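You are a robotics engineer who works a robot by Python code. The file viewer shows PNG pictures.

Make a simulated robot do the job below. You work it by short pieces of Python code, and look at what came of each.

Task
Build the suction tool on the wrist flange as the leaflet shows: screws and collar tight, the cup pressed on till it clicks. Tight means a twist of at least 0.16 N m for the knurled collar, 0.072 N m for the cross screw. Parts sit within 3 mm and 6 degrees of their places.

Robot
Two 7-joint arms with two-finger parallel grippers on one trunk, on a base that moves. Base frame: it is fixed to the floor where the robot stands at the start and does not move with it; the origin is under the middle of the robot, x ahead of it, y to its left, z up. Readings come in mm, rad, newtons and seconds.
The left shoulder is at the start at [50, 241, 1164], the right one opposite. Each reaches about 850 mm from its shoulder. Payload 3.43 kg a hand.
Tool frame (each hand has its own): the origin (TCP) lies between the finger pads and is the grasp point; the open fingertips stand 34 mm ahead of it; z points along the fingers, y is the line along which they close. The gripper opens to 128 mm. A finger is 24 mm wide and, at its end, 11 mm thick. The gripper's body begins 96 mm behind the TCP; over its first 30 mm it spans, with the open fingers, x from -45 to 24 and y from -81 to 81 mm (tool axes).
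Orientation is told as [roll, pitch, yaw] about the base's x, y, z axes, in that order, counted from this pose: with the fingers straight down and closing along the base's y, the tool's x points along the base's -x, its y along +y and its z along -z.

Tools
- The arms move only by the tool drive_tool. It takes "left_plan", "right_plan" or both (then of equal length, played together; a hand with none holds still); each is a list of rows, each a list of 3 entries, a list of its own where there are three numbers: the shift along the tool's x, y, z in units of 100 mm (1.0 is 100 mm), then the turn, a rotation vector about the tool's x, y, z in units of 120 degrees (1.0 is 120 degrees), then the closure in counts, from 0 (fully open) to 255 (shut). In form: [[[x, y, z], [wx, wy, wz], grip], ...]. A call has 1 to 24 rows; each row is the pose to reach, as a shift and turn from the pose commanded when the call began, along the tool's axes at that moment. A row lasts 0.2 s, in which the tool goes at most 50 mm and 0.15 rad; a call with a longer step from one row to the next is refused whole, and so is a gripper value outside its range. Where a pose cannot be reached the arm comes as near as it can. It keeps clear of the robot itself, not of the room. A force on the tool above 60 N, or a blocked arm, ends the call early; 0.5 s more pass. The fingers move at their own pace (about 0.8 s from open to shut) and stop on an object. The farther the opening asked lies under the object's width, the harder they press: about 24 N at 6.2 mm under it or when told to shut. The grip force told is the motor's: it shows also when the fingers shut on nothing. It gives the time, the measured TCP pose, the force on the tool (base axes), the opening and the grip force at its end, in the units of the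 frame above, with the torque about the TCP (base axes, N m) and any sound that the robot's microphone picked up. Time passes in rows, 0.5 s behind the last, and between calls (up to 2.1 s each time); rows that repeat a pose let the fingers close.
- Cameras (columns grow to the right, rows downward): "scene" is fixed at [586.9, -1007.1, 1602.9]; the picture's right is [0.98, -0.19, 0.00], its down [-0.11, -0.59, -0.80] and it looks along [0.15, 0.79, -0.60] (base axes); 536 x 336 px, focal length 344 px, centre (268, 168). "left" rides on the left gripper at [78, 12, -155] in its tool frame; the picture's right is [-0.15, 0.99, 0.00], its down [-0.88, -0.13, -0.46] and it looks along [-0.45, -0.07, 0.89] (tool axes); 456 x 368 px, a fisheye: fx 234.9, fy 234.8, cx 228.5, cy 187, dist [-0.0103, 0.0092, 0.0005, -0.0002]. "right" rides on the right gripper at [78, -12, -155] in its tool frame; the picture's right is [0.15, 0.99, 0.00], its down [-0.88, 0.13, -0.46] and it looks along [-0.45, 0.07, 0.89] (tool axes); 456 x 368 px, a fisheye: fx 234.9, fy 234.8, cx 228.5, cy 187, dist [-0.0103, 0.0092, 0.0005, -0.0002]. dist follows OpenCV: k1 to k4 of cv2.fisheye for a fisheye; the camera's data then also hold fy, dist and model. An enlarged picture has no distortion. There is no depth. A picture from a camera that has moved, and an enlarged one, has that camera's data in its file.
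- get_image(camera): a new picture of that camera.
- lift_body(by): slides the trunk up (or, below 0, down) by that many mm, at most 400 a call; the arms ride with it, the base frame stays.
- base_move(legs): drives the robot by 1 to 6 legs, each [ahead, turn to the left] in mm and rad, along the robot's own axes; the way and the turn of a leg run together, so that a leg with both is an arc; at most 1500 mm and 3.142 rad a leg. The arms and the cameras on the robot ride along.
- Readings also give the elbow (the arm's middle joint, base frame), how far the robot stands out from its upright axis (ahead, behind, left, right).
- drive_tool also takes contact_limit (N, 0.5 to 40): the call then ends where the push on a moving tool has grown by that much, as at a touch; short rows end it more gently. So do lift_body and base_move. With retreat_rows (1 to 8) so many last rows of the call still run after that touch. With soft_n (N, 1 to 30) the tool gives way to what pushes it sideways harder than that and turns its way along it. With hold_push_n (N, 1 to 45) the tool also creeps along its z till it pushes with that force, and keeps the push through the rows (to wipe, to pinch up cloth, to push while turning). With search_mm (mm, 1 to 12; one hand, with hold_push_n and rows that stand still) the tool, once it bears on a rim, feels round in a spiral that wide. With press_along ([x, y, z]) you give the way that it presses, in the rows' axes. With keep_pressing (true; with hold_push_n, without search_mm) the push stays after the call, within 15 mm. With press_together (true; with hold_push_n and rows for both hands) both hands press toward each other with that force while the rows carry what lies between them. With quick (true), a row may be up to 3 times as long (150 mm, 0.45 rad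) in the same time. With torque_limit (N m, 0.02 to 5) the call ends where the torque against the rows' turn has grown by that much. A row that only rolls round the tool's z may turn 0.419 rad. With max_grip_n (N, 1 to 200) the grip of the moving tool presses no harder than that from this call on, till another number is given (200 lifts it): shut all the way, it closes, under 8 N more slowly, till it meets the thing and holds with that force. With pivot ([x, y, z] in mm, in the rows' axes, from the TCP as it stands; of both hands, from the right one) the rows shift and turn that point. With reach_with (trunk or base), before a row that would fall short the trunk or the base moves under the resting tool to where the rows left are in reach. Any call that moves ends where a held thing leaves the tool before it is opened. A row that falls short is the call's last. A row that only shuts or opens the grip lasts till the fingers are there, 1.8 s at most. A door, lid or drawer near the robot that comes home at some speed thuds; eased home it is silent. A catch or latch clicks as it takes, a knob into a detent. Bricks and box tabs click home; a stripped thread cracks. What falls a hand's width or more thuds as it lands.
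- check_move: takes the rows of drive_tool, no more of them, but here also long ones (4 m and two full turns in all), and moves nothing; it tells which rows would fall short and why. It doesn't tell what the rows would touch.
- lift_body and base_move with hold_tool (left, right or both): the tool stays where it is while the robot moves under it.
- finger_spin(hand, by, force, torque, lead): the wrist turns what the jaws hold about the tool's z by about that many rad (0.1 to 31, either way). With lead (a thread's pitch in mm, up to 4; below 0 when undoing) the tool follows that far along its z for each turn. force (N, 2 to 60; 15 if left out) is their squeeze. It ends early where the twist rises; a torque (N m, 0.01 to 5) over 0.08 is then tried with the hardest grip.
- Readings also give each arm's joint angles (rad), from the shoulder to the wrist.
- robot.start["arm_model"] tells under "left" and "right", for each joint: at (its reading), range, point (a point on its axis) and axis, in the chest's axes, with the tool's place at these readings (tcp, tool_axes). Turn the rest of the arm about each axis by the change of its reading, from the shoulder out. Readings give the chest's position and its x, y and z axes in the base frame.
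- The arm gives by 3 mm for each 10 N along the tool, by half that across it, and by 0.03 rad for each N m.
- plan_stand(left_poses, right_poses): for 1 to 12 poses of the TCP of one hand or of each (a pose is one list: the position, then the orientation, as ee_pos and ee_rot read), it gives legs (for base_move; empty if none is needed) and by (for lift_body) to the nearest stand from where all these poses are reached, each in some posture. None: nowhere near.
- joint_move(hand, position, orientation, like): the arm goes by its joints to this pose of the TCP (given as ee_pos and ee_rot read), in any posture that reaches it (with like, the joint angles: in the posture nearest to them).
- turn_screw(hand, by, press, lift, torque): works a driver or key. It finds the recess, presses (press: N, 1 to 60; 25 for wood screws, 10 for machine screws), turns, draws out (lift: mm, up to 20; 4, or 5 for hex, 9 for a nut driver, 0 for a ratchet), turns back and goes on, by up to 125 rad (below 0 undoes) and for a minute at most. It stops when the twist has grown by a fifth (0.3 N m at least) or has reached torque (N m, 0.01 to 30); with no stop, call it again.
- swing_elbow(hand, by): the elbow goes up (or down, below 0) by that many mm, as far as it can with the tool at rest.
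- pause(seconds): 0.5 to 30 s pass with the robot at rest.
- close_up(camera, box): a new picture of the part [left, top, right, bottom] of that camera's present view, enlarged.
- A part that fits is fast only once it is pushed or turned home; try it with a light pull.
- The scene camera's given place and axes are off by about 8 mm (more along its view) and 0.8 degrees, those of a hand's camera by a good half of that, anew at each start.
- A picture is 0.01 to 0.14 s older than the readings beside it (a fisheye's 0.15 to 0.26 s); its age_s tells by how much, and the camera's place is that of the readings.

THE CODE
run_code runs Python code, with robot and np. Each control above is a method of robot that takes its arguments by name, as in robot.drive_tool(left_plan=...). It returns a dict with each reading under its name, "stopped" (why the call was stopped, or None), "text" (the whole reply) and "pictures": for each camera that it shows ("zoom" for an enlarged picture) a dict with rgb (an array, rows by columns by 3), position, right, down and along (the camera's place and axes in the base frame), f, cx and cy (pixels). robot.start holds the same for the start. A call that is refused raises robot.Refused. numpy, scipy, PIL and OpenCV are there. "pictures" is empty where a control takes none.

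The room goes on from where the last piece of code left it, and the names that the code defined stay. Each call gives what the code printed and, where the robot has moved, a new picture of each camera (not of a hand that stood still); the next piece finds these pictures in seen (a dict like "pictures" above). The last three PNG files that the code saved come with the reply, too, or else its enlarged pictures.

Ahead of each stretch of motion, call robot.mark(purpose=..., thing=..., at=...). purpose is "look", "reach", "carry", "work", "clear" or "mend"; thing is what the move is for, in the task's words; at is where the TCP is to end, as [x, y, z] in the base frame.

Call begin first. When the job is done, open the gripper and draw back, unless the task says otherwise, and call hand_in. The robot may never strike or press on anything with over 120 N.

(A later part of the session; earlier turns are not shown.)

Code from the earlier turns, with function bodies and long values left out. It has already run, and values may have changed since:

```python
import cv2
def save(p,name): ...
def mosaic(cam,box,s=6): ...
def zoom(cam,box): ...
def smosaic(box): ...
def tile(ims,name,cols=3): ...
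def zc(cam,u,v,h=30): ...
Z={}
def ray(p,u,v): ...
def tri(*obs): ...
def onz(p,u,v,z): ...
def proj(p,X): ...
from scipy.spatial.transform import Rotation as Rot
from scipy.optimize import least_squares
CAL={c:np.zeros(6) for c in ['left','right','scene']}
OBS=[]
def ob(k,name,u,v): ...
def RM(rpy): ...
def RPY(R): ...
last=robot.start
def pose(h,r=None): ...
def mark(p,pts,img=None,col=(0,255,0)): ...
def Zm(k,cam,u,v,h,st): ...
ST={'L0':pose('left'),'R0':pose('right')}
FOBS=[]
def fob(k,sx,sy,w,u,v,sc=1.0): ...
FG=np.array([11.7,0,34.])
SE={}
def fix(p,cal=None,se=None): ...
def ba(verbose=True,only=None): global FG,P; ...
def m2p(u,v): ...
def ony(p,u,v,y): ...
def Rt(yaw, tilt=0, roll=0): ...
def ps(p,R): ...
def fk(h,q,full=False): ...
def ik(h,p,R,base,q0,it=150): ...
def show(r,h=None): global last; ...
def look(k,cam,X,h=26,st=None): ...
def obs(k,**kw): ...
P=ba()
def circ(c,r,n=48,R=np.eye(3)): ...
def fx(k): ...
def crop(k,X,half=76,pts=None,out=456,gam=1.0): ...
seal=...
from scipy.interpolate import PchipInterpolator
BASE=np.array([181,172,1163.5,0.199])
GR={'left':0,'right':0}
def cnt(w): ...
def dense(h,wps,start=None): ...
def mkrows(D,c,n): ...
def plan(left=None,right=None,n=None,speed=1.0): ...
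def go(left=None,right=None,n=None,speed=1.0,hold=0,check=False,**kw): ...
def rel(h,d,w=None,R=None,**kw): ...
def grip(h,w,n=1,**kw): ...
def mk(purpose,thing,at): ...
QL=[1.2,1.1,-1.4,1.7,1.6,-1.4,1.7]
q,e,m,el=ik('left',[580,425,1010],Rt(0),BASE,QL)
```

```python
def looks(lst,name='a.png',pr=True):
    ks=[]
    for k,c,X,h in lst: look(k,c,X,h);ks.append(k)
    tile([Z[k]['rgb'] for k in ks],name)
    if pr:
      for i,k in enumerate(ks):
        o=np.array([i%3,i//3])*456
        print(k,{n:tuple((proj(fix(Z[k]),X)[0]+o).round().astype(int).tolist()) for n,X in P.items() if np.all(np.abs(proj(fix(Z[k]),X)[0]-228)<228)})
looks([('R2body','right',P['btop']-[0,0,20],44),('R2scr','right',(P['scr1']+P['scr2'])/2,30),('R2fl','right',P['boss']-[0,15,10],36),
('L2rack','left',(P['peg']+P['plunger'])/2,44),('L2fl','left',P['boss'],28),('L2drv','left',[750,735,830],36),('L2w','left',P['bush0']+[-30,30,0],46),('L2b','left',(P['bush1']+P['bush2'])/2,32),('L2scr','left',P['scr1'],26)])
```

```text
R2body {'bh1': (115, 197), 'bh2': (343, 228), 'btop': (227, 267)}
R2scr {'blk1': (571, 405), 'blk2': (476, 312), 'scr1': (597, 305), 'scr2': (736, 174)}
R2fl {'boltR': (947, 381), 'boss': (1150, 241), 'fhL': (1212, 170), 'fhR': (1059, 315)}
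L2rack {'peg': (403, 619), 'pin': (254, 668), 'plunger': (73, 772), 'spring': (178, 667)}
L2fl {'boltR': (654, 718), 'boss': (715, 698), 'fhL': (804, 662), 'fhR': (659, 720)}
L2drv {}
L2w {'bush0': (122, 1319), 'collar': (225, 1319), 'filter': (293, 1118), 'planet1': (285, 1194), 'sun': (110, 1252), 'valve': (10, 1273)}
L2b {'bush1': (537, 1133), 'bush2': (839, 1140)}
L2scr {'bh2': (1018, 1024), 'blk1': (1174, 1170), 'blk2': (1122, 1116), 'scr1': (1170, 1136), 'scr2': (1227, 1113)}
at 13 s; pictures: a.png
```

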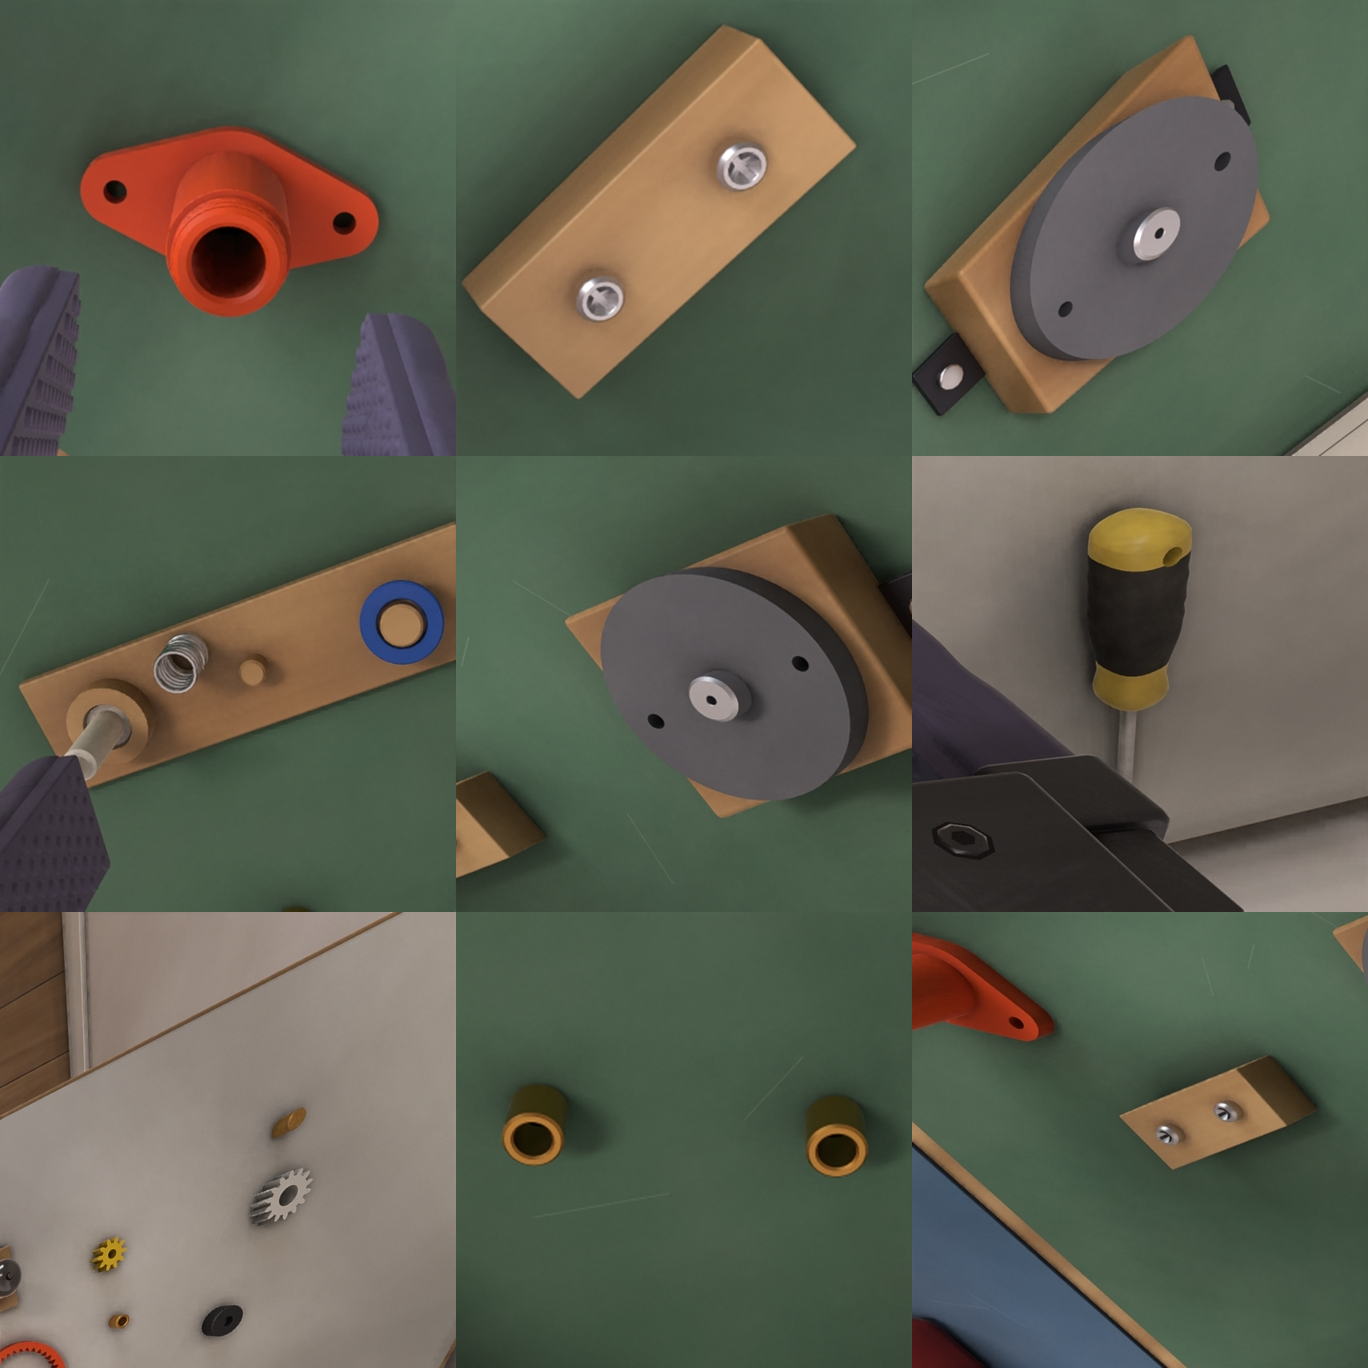

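```python
obs('R2body',bh1=(115,191.5),bh2=(344.5,223),btop=(226.5,262))
obs('R2scr',blk1=(578,400),blk2=(481,308),scr1=(601.5,300),scr2=(744,167.5))
obs('R2fl',boltR=(952.5,376.5),boss=(1159,233.5),fhL=(1222.5,161),fhR=(1065.5,309))
obs('L2rack',peg=(401.5,625),pin=(252,673),spring=(176,673))
obs('L2fl',boss=(711.5,700),fhL=(800,663.5),fhR=(656,721.5))
obs('L2w',bush0=(122,1321),collar=(226,1321),filter=(296.5,1119),planet1=(288,1196),sun=(112,1253.5))
obs('L2b',bush1=(533,1138),bush2=(836.5,1149.5))
obs('L2scr',bh2=(1016.5,1023),blk1=(1172,1169.5),blk2=(1119.5,1116),scr1=(1167,1135.5),scr2=(1225,1112.5))
import inspect
def ba(verbose=True,only=None):
    global FG,P
    names=sorted({o[1] for o in OBS}); names=[n for n in names if len({Z[o[0]]['st'] for o in OBS if o[1]==n})>1]
    cams=['left','right','scene']
    sts=sorted({Z[o[0]]['st'] for o in OBS if Z[o[0]]['cam']!='scene'})
    X0=np.array([tri(*[(fix(Z[o[0]]),o[2],o[3]) for o in OBS if o[1]==n])[0] for n in names])
    sg={'left':[4,4,10,.007,.007,.007],'right':[4,4,10,.007,.007,.007],'scene':[8,8,20,.012,.012,.012]}
    ss=np.array([.5,.5,.5,.0017,.0017,.0017]); n0=21+6*len(sts)
    O=[o for o in OBS if o[1] in names];keys=sorted({o[0] for o in O})
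    grp={k:([names.index(o[1]) for o in O if o[0]==k],np.array([o[2:] for o in O if o[0]==k])) for k in keys}
    lab=[(k,names[j]) for k in keys for j in grp[k][0]]+[(o[0],'f') for o in FOBS]
    def f(x):
        r=[x[:n0]];X=x[n0:].reshape(-1,3)
        fg=np.array([11.7,0,34.])+x[18:21]*[.7,.7,.4]
        for k in keys:
            i=cams.index(Z[k]['cam']);se=None
            if Z[k]['st'] in sts: j=sts.index(Z[k]['st']);se=x[21+6*j:27+6*j]*ss
            r.append((proj(fix(Z[k],x[6*i:6*i+6]*sg[cams[i]],se),X[grp[k][0]])-grp[k][1]).ravel()/.7)
        for k,sx,sy,w,u,v in FOBS:
            i=cams.index(Z[k]['cam']);t,R=ST[Z[k]['st']]
            r.append((proj(fix(Z[k],x[6*i:6*i+6]*sg[cams[i]]),t+R@[sx*fg[0],sy*(w/2+fg[1]),fg[2]])[0]-[u,v])/1.5)
        return np.concatenate(r)
    s=least_squares(f,np.r_[np.zeros(n0),X0.ravel()])
    for i,c in enumerate(cams): CAL[c]=s.x[6*i:6*i+6]*sg[c]; print(c,CAL[c][:3],np.degrees(CAL[c][3:]))
    FG=np.array([11.7,0,34.])+s.x[18:21]*[.7,.7,.4];print('FG',FG)
    for j,n in enumerate(sts): SE[n]=s.x[21+6*j:27+6*j]*ss
    cov=np.linalg.inv(s.jac.T@s.jac);sd=np.sqrt(np.diag(cov))
    P={n:s.x[n0+3*j:n0+3+3*j] for j,n in enumerate(names)}
    for j,n in enumerate(names):
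        if verbose and (only is None or n in only): print(n,P[n].round(1),sd[n0+3*j:n0+3+3*j].round(1))
    e=np.linalg.norm(s.fun[n0:].reshape(-1,2),axis=1)
    print('rms',np.sqrt(np.mean(e**2)).round(2),[(lab[i],round(float(e[i]),1)) for i in np.argsort(-e)[:4]])
    return P
P=ba();print(SE)
seal,e=tri((fx('R1rack'),811-456,240.5),(fx('L1rack'),853.5-456,1112-912),(fx('L_rack'),804.5-456,656.5-456),(fx('S_rack'),777.5-536,96),(fx('L2rack'),401.5,622.3-456));print(seal,e)
```

```text
left [ 0.046  0.36  -4.604] [-0.131 -0.199 -0.179]
right [ 5.52  -0.884 16.855] [ 0.069 -0.055  0.374]
scene [ -7.074  -4.03  -10.145] [ 0.299  0.171 -0.026]
FG [11.669  0.283 33.993]
bh1 [522.6 -88.4 824.6] [0.7 0.5 1.5]
bh2 [561.2 -50.4 824.5] [0.7 0.5 1.5]
blk1 [631.1 -18.6 834.2] [0.7 0.5 1.5]
blk2 [603.8 -23.7 834. ] [0.7 0.5 1.5]
boltR [580.  112.  825.3] [0.7 0.4 1.6]
boss [569.4 165.1 859. ] [0.7 0.4 1.6]
btop [541.4 -69.5 868.2] [0.7 0.5 1.5]
bush0 [534.7 679.1 831.6] [0.9 0.5 1.9]
bush1 [699.  358.1 832.6] [0.8 0.5 1.7]
bush2 [712.6 430.2 832.2] [0.9 0.5 1.8]
collar [553.  802.8 829.7] [1.  0.7 2. ]
fhL [564.  191.6 852.2] [0.7 0.4 1.6]
fhR [574.8 138.7 852.3] [0.7 0.4 1.6]
filter [389.2 799.5 828.6] [0.9 0.7 2.1]
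peg [590.2 414.5 837.9] [0.8 0.4 1.7]
pin [600.4 365.3 830.9] [0.8 0.4 1.7]
planet1 [444.  815.8 830.9] [1.  0.7 2.1]
plunger [610.4 316.  873.6] [0.7 0.4 1.6]
scr1 [614.4  -5.4 837.5] [0.7 0.5 1.5]
scr2 [607.9  26.  837.7] [0.7 0.5 1.5]
spring [593.  345.3 843.4] [0.8 0.4 1.6]
sun [466.3 653.4 831.5] [0.9 0.6 1.9]
valve [475.8 523.8 901.8] [0.8 0.4 1.7]
rms 0.93 [(('R_drv', 'valve'), 3.1), (('L_b', 'blk1'), 2.8), (('L1rack', 'spring'), 2.3), (('S_body', 'btop'), 2.0)]
{'L0': array([-0.338,  0.797,  0.03 ,  0.002,  0.002,  0.001]), 'R0': array([ 0.014,  0.336, -0.255, -0.001, -0.   ,  0.   ]), 'L5.5': array([ 0.631, -0.991,  0.024,  0.001, -0.002, -0.003]), 'R5.5': array([-0.231, -0.247,  1.022,  0.001,  0.001, -0.   ]), 'L12.5': array([-0.831,  0.55 , -0.59 , -0.002,  0.   ,  0.002]), 'R12.5': array([ 0.782, -0.454, -0.248, -0.001, -0.   , -0.001])}
[590.2 414.5 835. ] [0.1, 0.2, 0.3, 0.1, 0.1]
at 13 s; pictures: none, as the robot has not moved
```

```python
mk('reach','blue seal',[590.2,414.5,867])
r=go(left=[([590.2,414.5,884],Rt(0),37)],n=6)
looks([('L3seal','left',seal,40),('L3fl','left',P['boss'],30),('L3rack','left',P['spring'],44)])
```

```text
t: 14.1
left_ee_pos: [590.4, 415.2, 884.2]
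left_ee_rot: [-0.001, -0.001, -0.002]
left_ft_force: [-0.7, 0.3, -0.9]
left_ft_torque: [-0.02, -0.02, -0.02]
left_gripper_width: 37.6
left_grasp_force: 0.1
left_joint angles: [1.59, 0.667, -1.731, 1.801, 1.55, -1.422, 0.934]
left_elbow: [400.3, 642.8, 1164.3]
left joints allow a turn about the tool's z of: [3.84, -1.92]
chest position: [180.8, 170.5, 1162.2]
L3seal {'peg': (228, 239)}
L3fl {'boltR': (654, 229), 'boss': (668, 227), 'fhL': (766, 187), 'fhR': (623, 245)}
L3rack {'pin': (1274, 227), 'plunger': (993, 403), 'spring': (1160, 233)}
at 14 s; pictures: scene, left, a.png
```

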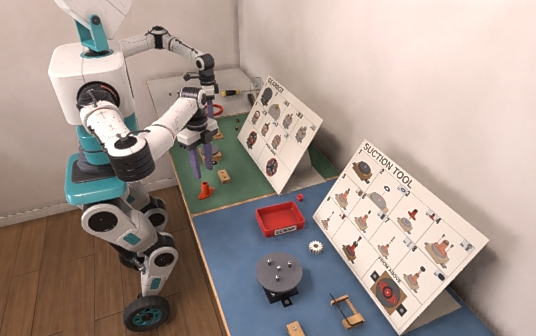

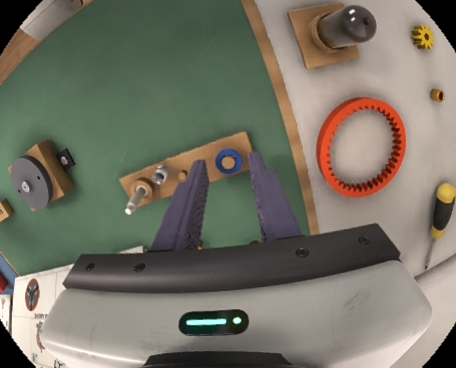

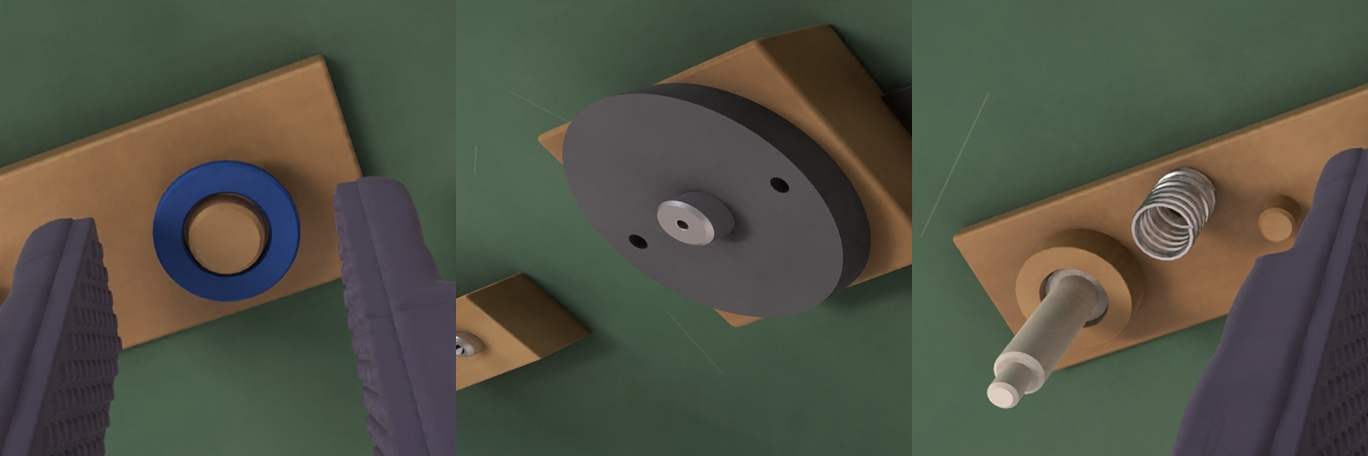

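```python
obs('L3seal',peg=(226,236.5));obs('L3fl',boss=(682.5,224),fhL=(779.5,185),fhR=(638,241.5));obs('L3rack',pin=(1276,225),plunger=(1001,395),spring=(1162,231))
fob('L3seal',1,-1,37.4,93,218);fob('L3seal',-1,-1,37.4,122,348);fob('L3seal',1,1,37.4,336,183);fob('L3seal',-1,1,37.4,346,312)
P=ba(only=['peg','boss','plunger','spring','fhL','fhR'])
seal=onz(fix(Z['L3seal']),226.5,230.3,P['peg'][2]-2.9);print(seal,SE[Z['L3seal']['st']])
Zm('L3tip','left',428,258,12,Z['L3seal']['st']);Zm('L3drv','left',410,226,46,Z['L3seal']['st']);look('S3','scene',P['peg']+[0,0,10],12)
tile([Z[k]['rgb'] for k in ['L3tip','L3drv','S3']],'a.png')
```

```text
left [ 1.163  0.433 -4.614] [-0.121 -0.364 -0.18 ]
right [ 5.772 -0.862 16.954] [ 0.078 -0.128  0.37 ]
scene [ -7.019  -4.625 -12.08 ] [ 0.229  0.195 -0.002]
FG [11.601  0.293 34.014]
boss [569.6 164.9 858. ] [0.4 0.3 0.8]
fhL [564.3 191.4 851.2] [0.4 0.3 0.8]
fhR [575.  138.4 851.5] [0.4 0.3 0.8]
peg [590.6 414.6 836.7] [0.5 0.3 0.9]
plunger [610.8 316.1 872.2] [0.4 0.3 0.8]
spring [593.4 345.2 842.4] [0.4 0.3 0.8]
rms 1.23 [(('L3seal', 'f'), 6.0), (('L3seal', 'f'), 4.0), (('R_drv', 'valve'), 3.1), (('left_f1', 'f'), 3.0)]
[590.3 414.8 833.8] [-0.309  0.094  1.64  -0.002  0.    -0.001]
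at 14 s; pictures: a.png
```

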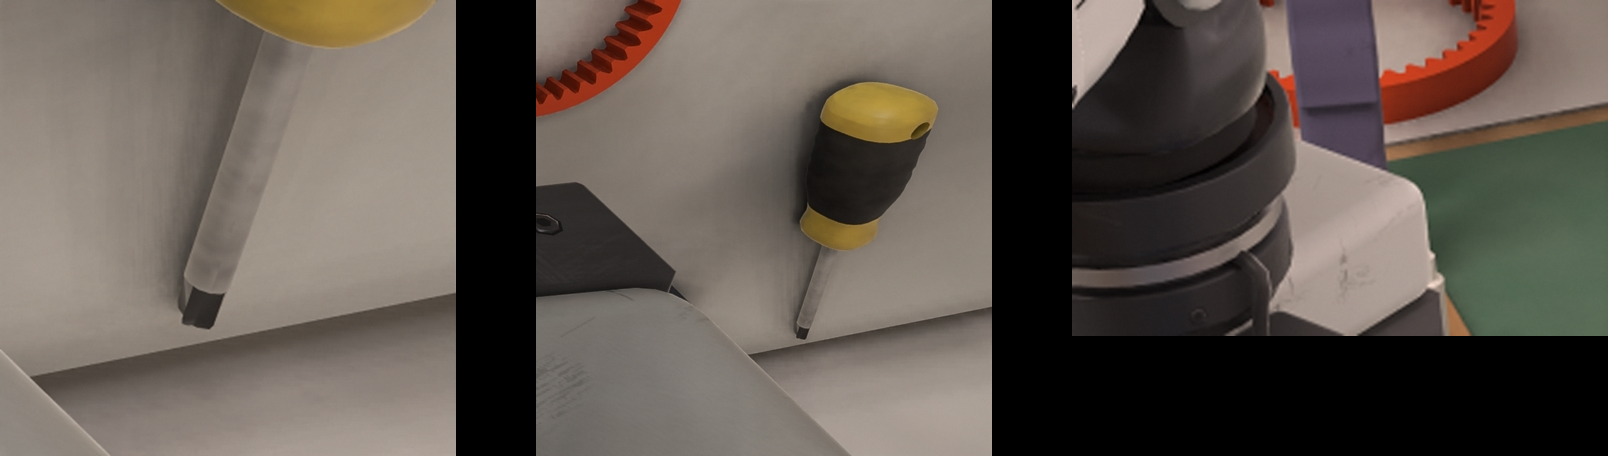

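```python
def intool(k,u,v,z):
    t,R=ST[Z[k]['st']];o,d=ray(fix(Z[k]),u%456,v%456);o=R.T@(o-t);d=R.T@d
    return (o+d*(z-o[2])/d[2]).round(2)
for k,sx,sy,w,u,v in FOBS: print(k,sx,sy,w,intool(k,u,v,34))
r=go(left=[([590.3,414.8,864],None)],n=4)
r=grip('left',0,max_grip_n=10)
looks([('L4seal','left',seal,40)])
```

```text
left_f-1 1 -1 128 [ 11.54 -63.79  34.  ]
left_f-1 -1 -1 128 [-11.69 -63.86  34.  ]
left_f1 1 1 128 [11.52 64.81 34.  ]
left_f1 -1 1 128 [-11.69  64.68  34.  ]
right_f-1 1 -1 128 [ 11.75 -64.24  34.  ]
right_f-1 -1 -1 128 [-11.77 -64.3   34.  ]
right_f1 1 1 128 [11.6 64.3 34. ]
right_f1 -1 1 128 [-11.69  64.24  34.  ]
L3seal 1 -1 37.4 [ 11.44 -19.94  34.  ]
L3seal -1 -1 37.4 [-11.71 -19.59  34.  ]
L3seal 1 1 37.4 [11.64 18.61 34.  ]
L3seal -1 1 37.4 [-10.54  17.86  34.  ]
t: 15.1
left_ee_pos: [588.8, 413.7, 863.8]
left_ee_rot: [0.001, -0.003, -0.002]
left_ft_force: [-0.4, 0.5, 0.7]
left_ft_torque: [0.0, -0.01, 0.02]
left_gripper_width: 37.6
left_grasp_force: 0.1
left_joint angles: [1.552, 0.665, -1.747, 1.798, 1.513, -1.391, 0.939]
left_elbow: [398.8, 643.3, 1154.6]
left joints allow a turn about the tool's z of: [3.84, -2.094]
chest position: [180.8, 170.5, 1162.2]
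t: 16.7
left_ee_pos: [588.9, 413.9, 863.7]
left_ee_rot: [0.001, -0.003, -0.002]
left_ft_force: [0.3, -0.5, 0.3]
left_mean force: [0.1, 0.18, 0.29]
left_ft_torque: [-0.01, -0.04, 0.0]
left_gripper_width: 24.5
left_grasp_force: 9.8
left_joint angles: [1.552, 0.665, -1.747, 1.796, 1.511, -1.391, 0.939]
left_elbow: [398.8, 643.3, 1154.6]
left joints allow a turn about the tool's z of: [3.84, -2.094]
chest position: [180.7, 170.5, 1162.2]
L4seal {'peg': (229, 243)}
at 17 s; pictures: scene, left, a.png
```

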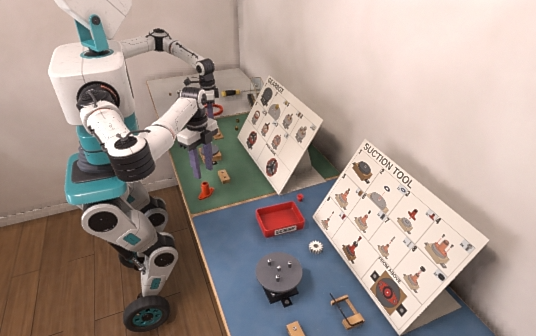

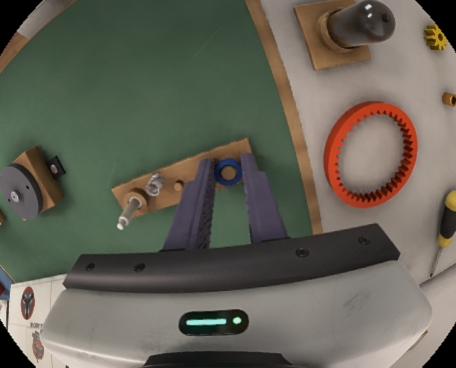

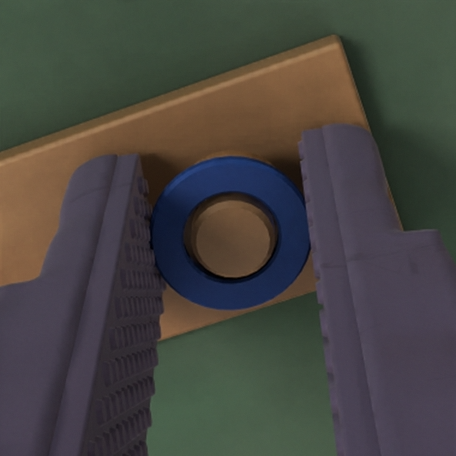

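```python
FOBS[:]=[o for o in FOBS if o[0]!='L3seal']
obs('L4seal',peg=(232.5,239.5))
P=ba(only=['peg','boss','fhL','fhR'])
print(intool('L4seal',231.5,233,30),intool('L4seal',139,153,34),intool('L4seal',305,128,34))
t,R=pose('left');print(R.T@(P['peg']-t-SE[Z['L4seal']['st']][:3]))
off=intool('L4seal',231.5,233,30);tg=P['boss']+[off[0],-off[1],39]
mk('carry','blue seal',tg-[0,0,12])
r=go(left=[(t+[0,0,14],None),(t+[-4,-15,60],None),(tg+[3,35,35],None),(tg,Rt(0))],speed=.85)
looks([('L5','left',P['boss']+[0,0,5],44),('R5','right',P['boss']+[0,0,5],22)])
```

```text
left [ 0.339  0.601 -4.756] [-0.07  -0.268 -0.199]
right [ 5.593 -0.801 16.963] [ 0.098 -0.079  0.365]
scene [ -5.924  -3.844 -11.472] [0.263 0.139 0.009]
FG [11.666  0.29  33.994]
boss [569.4 164.9 858.1] [0.6 0.3 1.5]
fhL [564.1 191.4 851.3] [0.6 0.3 1.5]
fhR [574.8 138.4 851.5] [0.6 0.3 1.5]
peg [590.2 414.5 837. ] [0.7 0.3 1.7]
rms 0.95 [(('R_drv', 'valve'), 3.1), (('L_b', 'blk1'), 2.8), (('L1rack', 'spring'), 2.7), (('S_body', 'btop'), 2.0)]
[-1.2   0.71 30.  ] [ 12.73 -11.98  34.  ] [13.07 14.37 34.  ]
[-0.996  0.904 26.88 ]
t: 19.4
left_ee_pos: [568.7, 163.7, 898.0]
left_ee_rot: [-0.002, 0.004, 0.007]
left_ft_force: [-0.3, 0.1, -0.4]
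left_ft_torque: [-0.04, 0.02, -0.01]
left_gripper_width: 24.5
left_grasp_force: 9.3
left_joint angles: [1.58, -0.023, -1.686, 1.545, 1.587, -1.456, 1.374]
left_elbow: [489.5, 451.3, 1165.4]
left joints allow a turn about the tool's z of: [4.363, -1.571]
chest position: [180.1, 171.7, 1165.8]
L5 {'boss': (230, 224), 'fhL': (369, 166), 'fhR': (96, 255)}
R5 {'boss': (623, 268), 'fhL': (712, 166), 'fhR': (491, 374)}
at 19 s; pictures: scene, left, a.png
```

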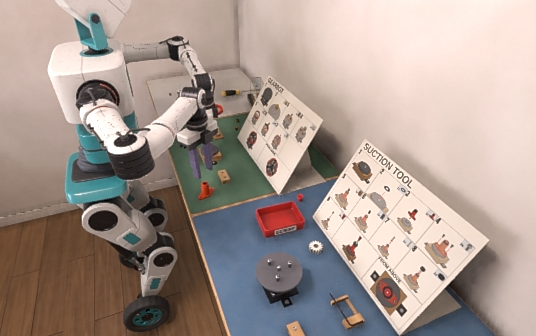

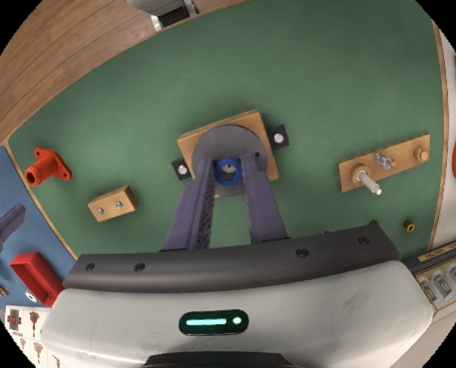

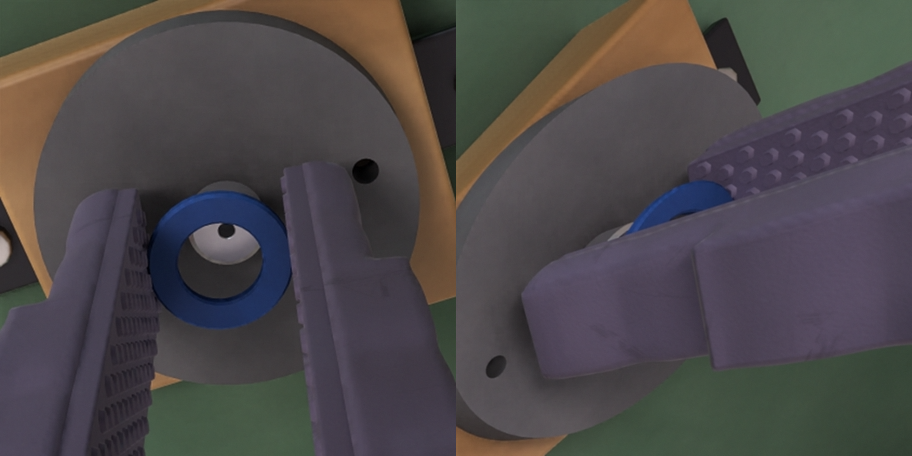

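```python
obs('L5',boss=(226.5,229.5),fhL=(365.5,171))
t,R=pose('left');sw=t+R@intool('L5',220.5,260,29.8);bw=onz(fix(Z['L5']),226.5,229.5,858.1);print(sw,bw)
d=bw-sw;d[2]=0
r=go(left=[(t+d+[0,0,-5],None),(t+d+[0,0,-15],None)],n=6,contact_limit=3)
looks([('L6','left',P['boss']+[0,0,0],44),('R6','right',P['boss']+[0,0,5],22)])
```

```text
[571.916 162.973 868.188] [570.4 164.2 858.1]
t: 20.9
left_ee_pos: [568.1, 164.9, 887.7]
left_ee_rot: [-0.002, 0.004, 0.007]
left_ft_force: [0.1, -0.2, 0.5]
left_ft_torque: [-0.02, -0.01, 0.0]
left_gripper_width: 24.5
left_grasp_force: 9.2
left_joint angles: [1.564, -0.019, -1.696, 1.552, 1.569, -1.445, 1.379]
left_elbow: [487.1, 456.7, 1160.6]
left joints allow a turn about the tool's z of: [4.363, -1.571]
chest position: [180.1, 171.6, 1165.6]
stopped in row 5 (left hand): the force on the tool changed by as much as was asked; the commanded pose now lies on the row's line, as far along as the tool got
L6 {'boss': (227, 234), 'fhL': (371, 173), 'fhR': (89, 264)}
R6 {'boss': (623, 268), 'fhL': (712, 167), 'fhR': (491, 375)}
at 21 s; pictures: scene, left, a.png
```

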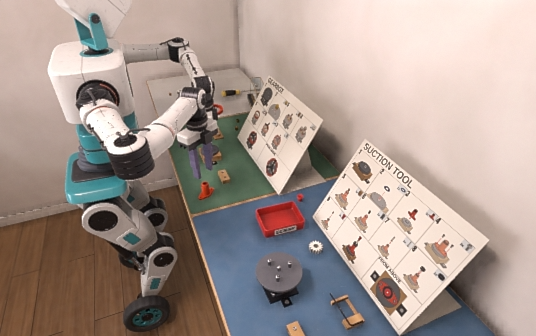

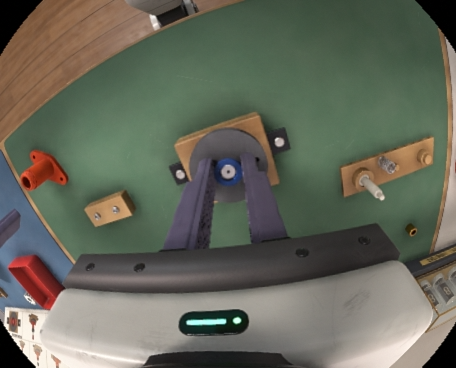

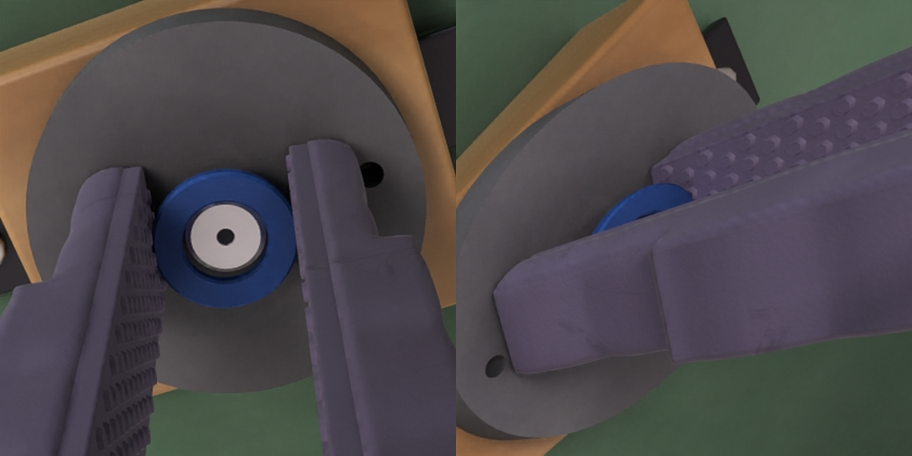

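```python
obs('L6',boss=(225.5,237),fhL=(371.5,174.5),fc6=(290,146));obs('R6',fhR=(495,366.5),fc6=(652,167))
looks([('L6b','left',(P['scr1']+P['scr2'])/2,30),('L6c','left',P['pin'],50),('L6d','left',P['btop']-[0,0,25],28),('R6b','right',(P['scr1']+P['scr2'])/2,30),('R6c','right',P['btop']-[0,0,20],44),('L6e','left',P['boss'],20)])
```

```text
L6b {'blk1': (171, 295), 'blk2': (91, 191), 'scr1': (187, 233), 'scr2': (321, 191)}
L6c {'bush1': (567, 423), 'bush2': (707, 429), 'peg': (776, 210), 'pin': (629, 243), 'plunger': (572, 324), 'spring': (606, 243)}
L6d {'bh1': (1131, 155), 'bh2': (1336, 266), 'btop': (1072, 277)}
R6b {'blk1': (118, 863), 'blk2': (22, 771), 'scr1': (142, 763), 'scr2': (283, 632)}
R6c {'bh1': (571, 654), 'bh2': (800, 686), 'btop': (682, 725)}
L6e {'boss': (1138, 688), 'fhL': (1348, 599), 'fhR': (938, 732)}
at 21 s; pictures: a.png
```

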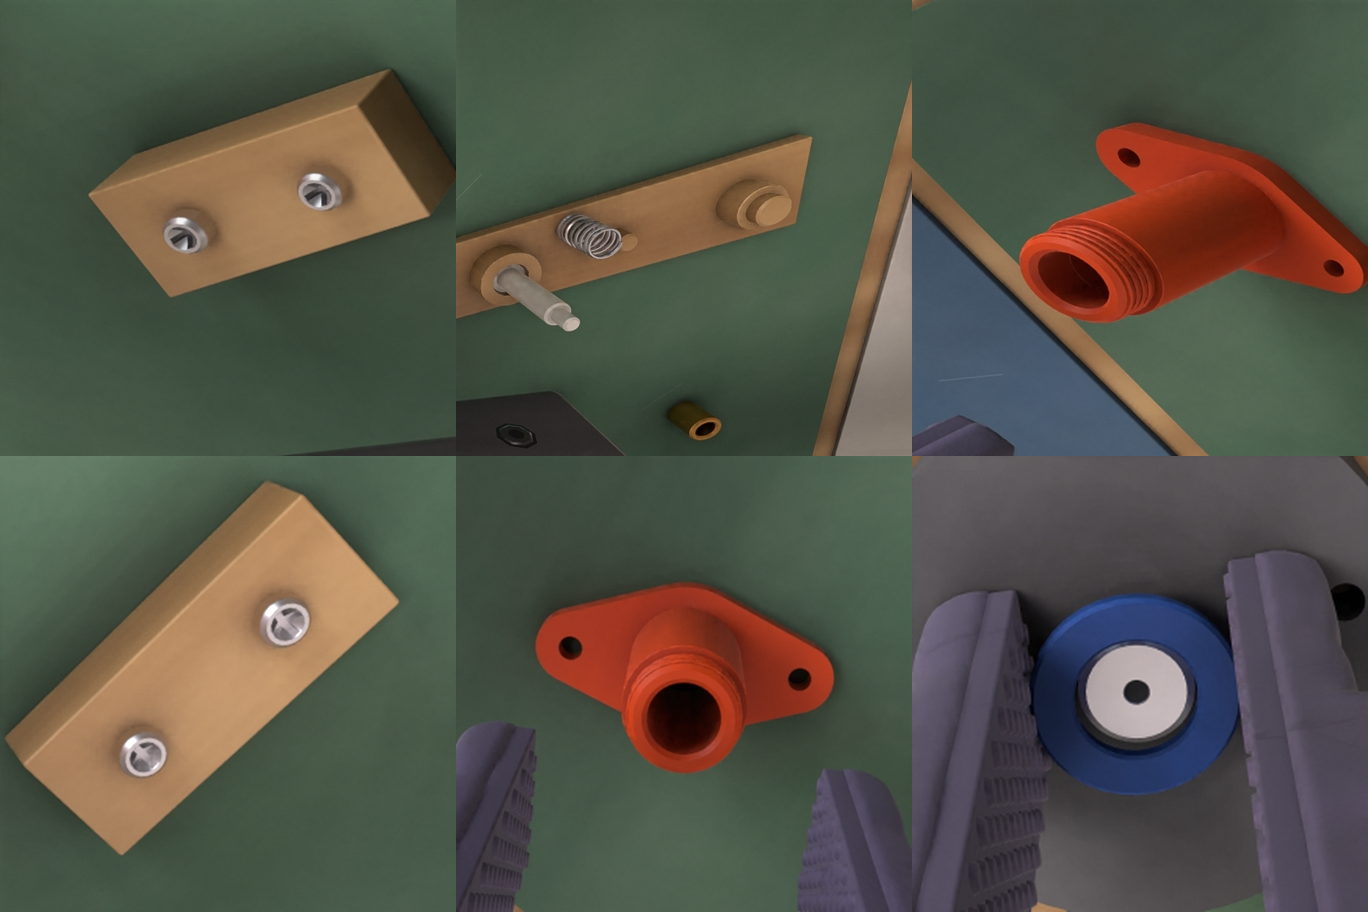

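```python
obs('L6b',blk1=(170.5,297),blk2=(89,194),scr1=(183,238),scr2=(317,194))
obs('L6c',bush2=(705.5,428),peg=(771,210.5),plunger=(571.5,324),spring=(604,244))
obs('L6d',bh1=(1129,158),bh2=(1333.5,268.5),btop=(1074,278))
obs('R6b',blk1=(122,856),blk2=(25,764),scr1=(145,756),scr2=(287.5,623.5))
obs('R6c',bh1=(570.5,648),bh2=(800,679),btop=(683,718))
P=ba(only=['boss','fhL','fhR','fc6','scr1','scr2','blk1','blk2','bh1','bh2','btop','spring','plunger']);print(SE[Z['L6']['st']])
print(intool('L6',290,146,34), onz(fx('L6e'),1136-912,695-456,P['boss'][2]),onz(fx('L6e'),1136.5-912,692-456,P['boss'][2]))
```

```text
left [ 0.356  0.659 -4.638] [-0.046 -0.27  -0.192]
right [ 5.669 -0.876 17.221] [ 0.075 -0.103  0.38 ]
scene [-7.234 -4.056 -9.971] [ 0.268  0.183 -0.031]
FG [11.654  0.225 33.997]
bh1 [522.6 -88.8 824.1] [0.5 0.4 1.4]
bh2 [561.2 -50.8 824. ] [0.6 0.4 1.4]
blk1 [631.2 -18.8 833.5] [0.6 0.4 1.4]
blk2 [603.8 -24.  833.5] [0.6 0.4 1.4]
boss [569.5 164.9 858.3] [0.6 0.3 1.4]
btop [541.5 -69.8 867.1] [0.5 0.4 1.4]
fc6 [556.7 178.  852. ] [0.6 0.3 1.5]
fhL [564.1 191.5 851.4] [0.6 0.3 1.4]
fhR [574.8 138.4 851.6] [0.6 0.3 1.4]
plunger [610.4 316.1 872.5] [0.6 0.3 1.5]
scr1 [614.4  -5.8 837.1] [0.6 0.4 1.4]
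scr2 [607.9  25.6 837.3] [0.6 0.3 1.4]
spring [593.1 345.1 842.7] [0.6 0.3 1.5]
rms 1.06 [(('R_drv', 'valve'), 3.2), (('L_b', 'blk1'), 3.0), (('L1rack', 'spring'), 2.8), (('S_body', 'btop'), 2.7)]
[-0.339  0.139  0.199  0.002  0.001 -0.   ]
[11.48 12.98 34.  ] [569.9 164.7 858.3] [569.6 164.8 858.3]
at 21 s; pictures: none, as the robot has not moved
```

```python
mk('clear','blue seal',pose('left')[0])
r=grip('left',31,n=2)
looks([('L7','left',P['boss']+[0,0,0],30),('R7','right',P['boss']+[0,0,5],22)])
PRI=[('fc6',2,853.8,.4),('fhL',2,853.2,.4)]
def ba(verbose=True,only=None):
    global FG,P
    names=sorted({o[1] for o in OBS}); names=[n for n in names if len({Z[o[0]]['st'] for o in OBS if o[1]==n})>1]
    cams=['left','right','scene']
    sts=sorted({Z[o[0]]['st'] for o in OBS if Z[o[0]]['cam']!='scene'})
    X0=np.array([tri(*[(fix(Z[o[0]]),o[2],o[3]) for o in OBS if o[1]==n])[0] for n in names])
    sg={'left':[4,4,10,.007,.007,.007],'right':[4,4,10,.007,.007,.007],'scene':[8,8,20,.012,.012,.012]}
    ss=np.array([.5,.5,.5,.0017,.0017,.0017]); n0=21+6*len(sts)
    O=[o for o in OBS if o[1] in names];keys=sorted({o[0] for o in O})
    grp={k:([names.index(o[1]) for o in O if o[0]==k],np.array([o[2:] for o in O if o[0]==k])) for k in keys}
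    lab=[(k,names[j]) for k in keys for j in grp[k][0]]+[(o[0],'f') for o in FOBS]+[('pri',p[0]) for p in PRI]
    def f(x):
        r=[x[:n0]];X=x[n0:].reshape(-1,3)
        fg=np.array([11.7,0,34.])+x[18:21]*[.7,.7,.1]
        for k in keys:
            i=cams.index(Z[k]['cam']);se=None
            if Z[k]['st'] in sts: j=sts.index(Z[k]['st']);se=x[21+6*j:27+6*j]*ss
            r.append((proj(fix(Z[k],x[6*i:6*i+6]*sg[cams[i]],se),X[grp[k][0]])-grp[k][1]).ravel()/.8)
        for k,sx,sy,w,u,v in FOBS:
            i=cams.index(Z[k]['cam']);t,R=ST[Z[k]['st']]
            r.append((proj(fix(Z[k],x[6*i:6*i+6]*sg[cams[i]]),t+R@[sx*fg[0],sy*(w/2+fg[1]),fg[2]])[0]-[u,v])/1.5)
        for n,a,v,s_ in PRI: r.append([(X[names.index(n),a]-v)/s_,0])
        return np.concatenate(r)
    s=least_squares(f,np.r_[np.zeros(n0),X0.ravel()])
    for i,c in enumerate(cams): CAL[c]=s.x[6*i:6*i+6]*sg[c]; print(c,CAL[c][:3],np.degrees(CAL[c][3:]))
    FG=np.array([11.7,0,34.])+s.x[18:21]*[.7,.7,.1]
    for j,n in enumerate(sts): SE[n]=s.x[21+6*j:27+6*j]*ss
    cov=np.linalg.inv(s.jac.T@s.jac);sd=np.sqrt(np.diag(cov))
    P={n:s.x[n0+3*j:n0+3+3*j] for j,n in enumerate(names)}
    for j,n in enumerate(names):
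        if verbose and (only is None or n in only): print(n,P[n].round(1),sd[n0+3*j:n0+3+3*j].round(1))
    e=np.linalg.norm(s.fun[n0:].reshape(-1,2),axis=1)
    print('rms',np.sqrt(np.mean(e**2)).round(2),[(lab[i],round(float(e[i]),1)) for i in np.argsort(-e)[:4]])
    return P
P=ba()
```

```text
t: 21.8
left_ee_pos: [568.1, 164.9, 887.7]
left_ee_rot: [-0.002, 0.004, 0.007]
left_ft_force: [-0.1, -0.3, 0.8]
left_mean force: [0.07, -0.19, 0.41]
left_ft_torque: [-0.02, -0.04, 0.03]
left_gripper_width: 31.3
left_grasp_force: 0.0
left_joint angles: [1.564, -0.019, -1.696, 1.552, 1.569, -1.445, 1.379]
left_elbow: [487.1, 456.7, 1160.6]
left joints allow a turn about the tool's z of: [4.363, -1.571]
chest position: [180.1, 171.6, 1165.7]
L7 {'boss': (226, 228), 'fc6': (319, 97), 'fhL': (436, 139), 'fhR': (26, 271)}
R7 {'boss': (624, 267), 'fc6': (647, 176), 'fhL': (714, 165), 'fhR': (492, 374)}
left [ 0.286  0.795 -6.379] [-0.049 -0.251 -0.194]
right [ 5.647 -0.759 15.662] [ 0.067 -0.083  0.377]
scene [ -7.609  -5.211 -10.189] [ 0.28   0.167 -0.033]
bh1 [522.  -88.4 825.7] [0.3 0.3 0.5]
bh2 [560.6 -50.5 825.7] [0.3 0.3 0.4]
blk1 [630.6 -18.5 835.2] [0.3 0.3 0.4]
blk2 [603.2 -23.7 835.1] [0.3 0.3 0.4]
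boltR [579.4 111.9 826.3] [0.3 0.3 0.4]
boss [568.9 165.1 860. ] [0.3 0.2 0.3]
btop [540.9 -69.5 868.7] [0.3 0.3 0.4]
bush0 [534.1 679.4 832.1] [0.5 0.5 0.8]
bush1 [698.4 358.2 833.3] [0.4 0.3 0.5]
bush2 [712.  430.3 833. ] [0.4 0.3 0.6]
collar [552.4 803.4 830. ] [0.6 0.6 0.9]
fc6 [556.  178.1 853.7] [0.3 0.3 0.3]
fhL [563.5 191.6 853.1] [0.3 0.2 0.3]
fhR [574.2 138.6 853.3] [0.3 0.2 0.3]
filter [388.4 800.1 828.9] [0.5 0.6 1. ]
peg [589.7 414.5 838.4] [0.3 0.2 0.5]
pin [599.8 365.2 831.7] [0.4 0.3 0.6]
planet1 [443.3 816.4 831.1] [0.5 0.6 1. ]
plunger [609.7 316.2 874.2] [0.3 0.2 0.4]
scr1 [613.8  -5.5 838.8] [0.3 0.3 0.4]
scr2 [607.3  25.9 839. ] [0.3 0.3 0.4]
spring [592.4 345.2 844.4] [0.3 0.2 0.4]
sun [465.6 653.7 832. ] [0.5 0.6 0.9]
valve [475.2 523.9 902.5] [0.4 0.4 0.6]
rms 0.93 [(('R_drv', 'valve'), 2.8), (('L_b', 'blk1'), 2.7), (('L1rack', 'spring'), 2.5), (('S_body', 'btop'), 2.4)]
at 22 s; pictures: scene, left, a.png
```

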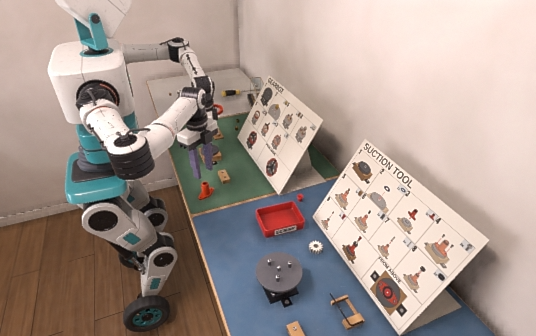

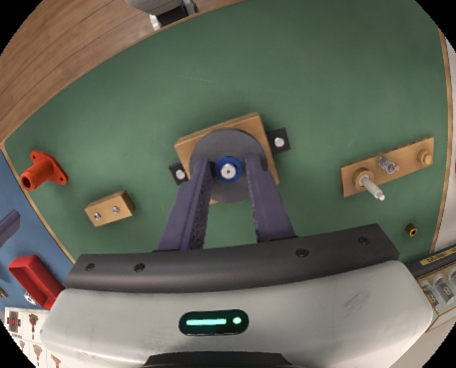

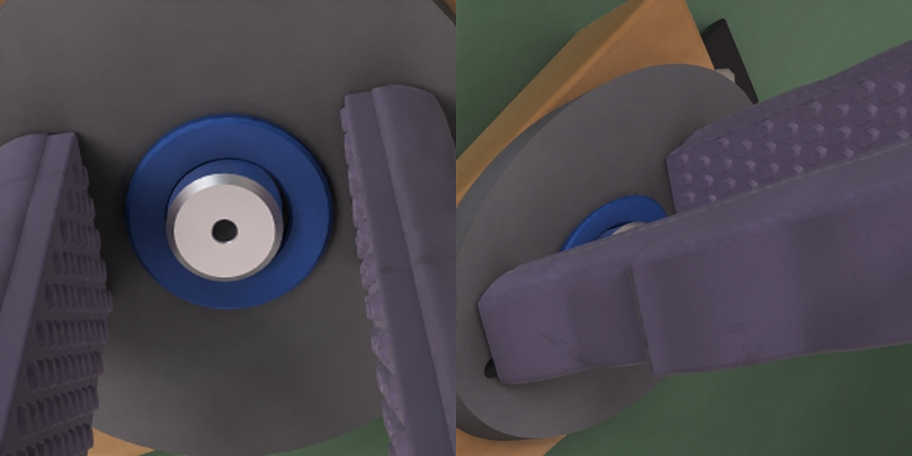

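```python
def rpose(h,r=None):
    r=r or last
    return np.array(r[h+'_ee_pos'],float),RM(r[h+'_ee_rot'])
body=(P['bh1']+P['bh2'])/2*.5+P['btop']*.5
t,R=pose('left');se=SE[Z['R6c']['st']];print(se,body)
tg=np.r_[body[:2]-se[:2],882]
mk('reach','red body of the suction tool',tg)
r=go(left=[(t+[0,0,20],None),([560,215,940],None),([535,410,935],Rt(-15))],right=[(tg,Rt(-45.5),40)])
looks([('R8','right',P['btop']-[0,0,20],46),('L8','left',P['boss'],26)])
```

```text
[ 0.853 -0.855 -0.103 -0.001 -0.    -0.001] [541.134 -69.465 847.232]
t: 24.1
left_ee_pos: [535.7, 410.1, 936.8]
left_ee_rot: [0.0, 0.001, -0.263]
left_ft_force: [-0.3, 0.7, 0.0]
left_ft_torque: [0.0, 0.02, 0.01]
left_gripper_width: 31.3
left_grasp_force: 0.1
left_joint angles: [1.653, 0.777, -1.646, 2.042, 1.614, -1.529, 0.801]
left_elbow: [375.2, 664.5, 1185.5]
right_ee_pos: [540.0, -68.4, 882.5]
right_ee_rot: [0.001, -0.001, -0.796]
right_ft_force: [-0.4, 0.1, -0.4]
right_ft_torque: [-0.03, 0.0, 0.02]
right_gripper_width: 38.9
right_grasp_force: 0.1
right_joint angles: [1.62, 1.388, -1.826, 2.37, -1.716, 1.419, -1.154]
right_elbow: [408.0, -335.7, 1163.7]
left joints allow a turn about the tool's z of: [3.665, -2.094]
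right joints allow a turn about the tool's z of: [4.014, -1.745]
robot x, y, heading: [181.0, 174.5, 0.197]
chest position: [180.2, 171.6, 1165.5]
R8 {'bh1': (91, 169), 'bh2': (378, 206), 'btop': (228, 286)}
L8 {'boltR': (658, 213), 'boss': (708, 210), 'fc6': (730, 139), 'fhL': (796, 142), 'fhR': (657, 239), 'scr2': (468, 399)}
at 24 s; pictures: scene, right, left, a.png
```

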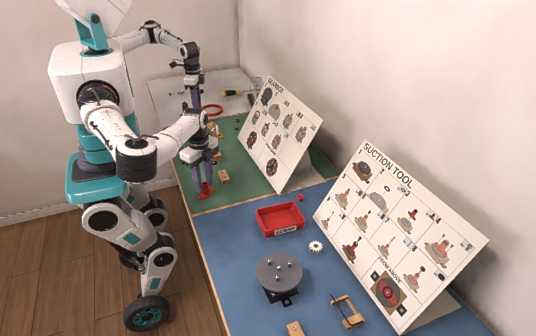

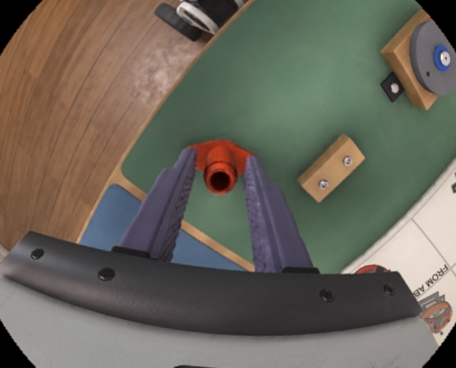

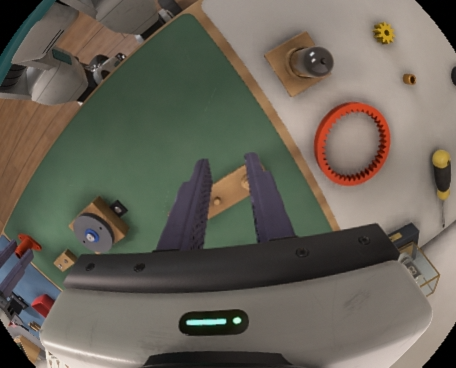

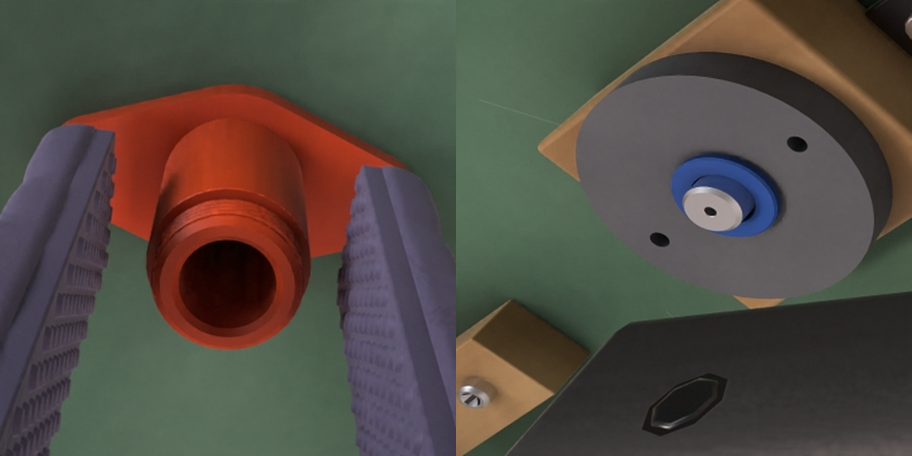

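```python
obs('R8',btop=(228,288));obs('L8',boss=(710.5,211.5),fhL=(797,144),fhR=(659.5,240))
r=grip('right',0)
look('R9','right',P['btop']-[0,0,20],46)
t,R=pose('right')
FC=(P['boss']+P['fhL']+P['fhR'])/3;fy=np.degrees(np.arctan2(*(P['fhL']-P['fhR'])[1::-1]))-90;print(FC,fy)
tg=np.r_[FC[:2],882.5+(866-819.7)]
mk('carry','red body of the suction tool',tg-[0,0,11])
r=go(right=[(t+[0,4,30],None),([552,20,950],Rt(-20)),(tg+[-2,-20,18],Rt(fy-4)),(tg,Rt(fy))],speed=.85)
looks([('R10','right',P['boss']+[0,0,12],48),('L10','left',P['boss']+[0,0,12],26),('S10','scene',P['boss']+[0,0,12],12)])
tile([Z[k]['rgb'] for k in ['R10','L10','R9']],'a.png');save(Z['S10'],'b.png')
```

```text
t: 24.9
right_ee_pos: [540.0, -68.3, 882.5]
right_ee_rot: [0.001, -0.001, -0.796]
right_ft_force: [-1.0, -0.2, 0.1]
right_mean force: [0.11, -0.03, -0.1]
right_ft_torque: [-0.01, 0.02, -0.02]
right_gripper_width: 25.2
right_grasp_force: 24.5
right_joint angles: [1.62, 1.386, -1.827, 2.37, -1.716, 1.419, -1.154]
right_elbow: [408.0, -335.7, 1163.7]
right joints allow a turn about the tool's z of: [4.014, -1.745]
chest position: [180.2, 171.6, 1165.5]
[568.872 165.091 855.459] 11.419280666261287
t: 26.8
right_ee_pos: [554.7, 55.9, 947.7]
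right_ee_rot: [-0.008, 0.002, -0.199]
right_ft_force: [0.1, 0.2, 0.0]
right_ft_torque: [-0.04, 0.01, 0.02]
right_gripper_width: 0.5
right_grasp_force: 19.2
right_joint angles: [1.731, 0.902, -1.686, 2.244, -1.484, 1.524, -1.412]
right_elbow: [522.8, -240.3, 1197.5]
right joints allow a turn about the tool's z of: [4.363, -1.571]
chest position: [181.4, 172.2, 1168.2]
stopped in row 8 (right hand): the held thing left the tool; the commanded pose is now the measured one
R10 {'boss': (178, 226), 'fc6': (223, 173), 'fhL': (266, 195), 'fhR': (76, 241)}
L10 {'blk1': (469, 433), 'boltR': (692, 179), 'boss': (740, 176), 'fc6': (761, 108), 'fhL': (824, 111), 'fhR': (691, 204), 'scr2': (509, 358)}
S10 {'boltR': (1250, 426), 'boss': (1187, 219), 'fc6': (1140, 217), 'fhL': (1165, 190), 'fhR': (1215, 290)}
at 27 s; pictures: scene, right, a.png, b.png
```

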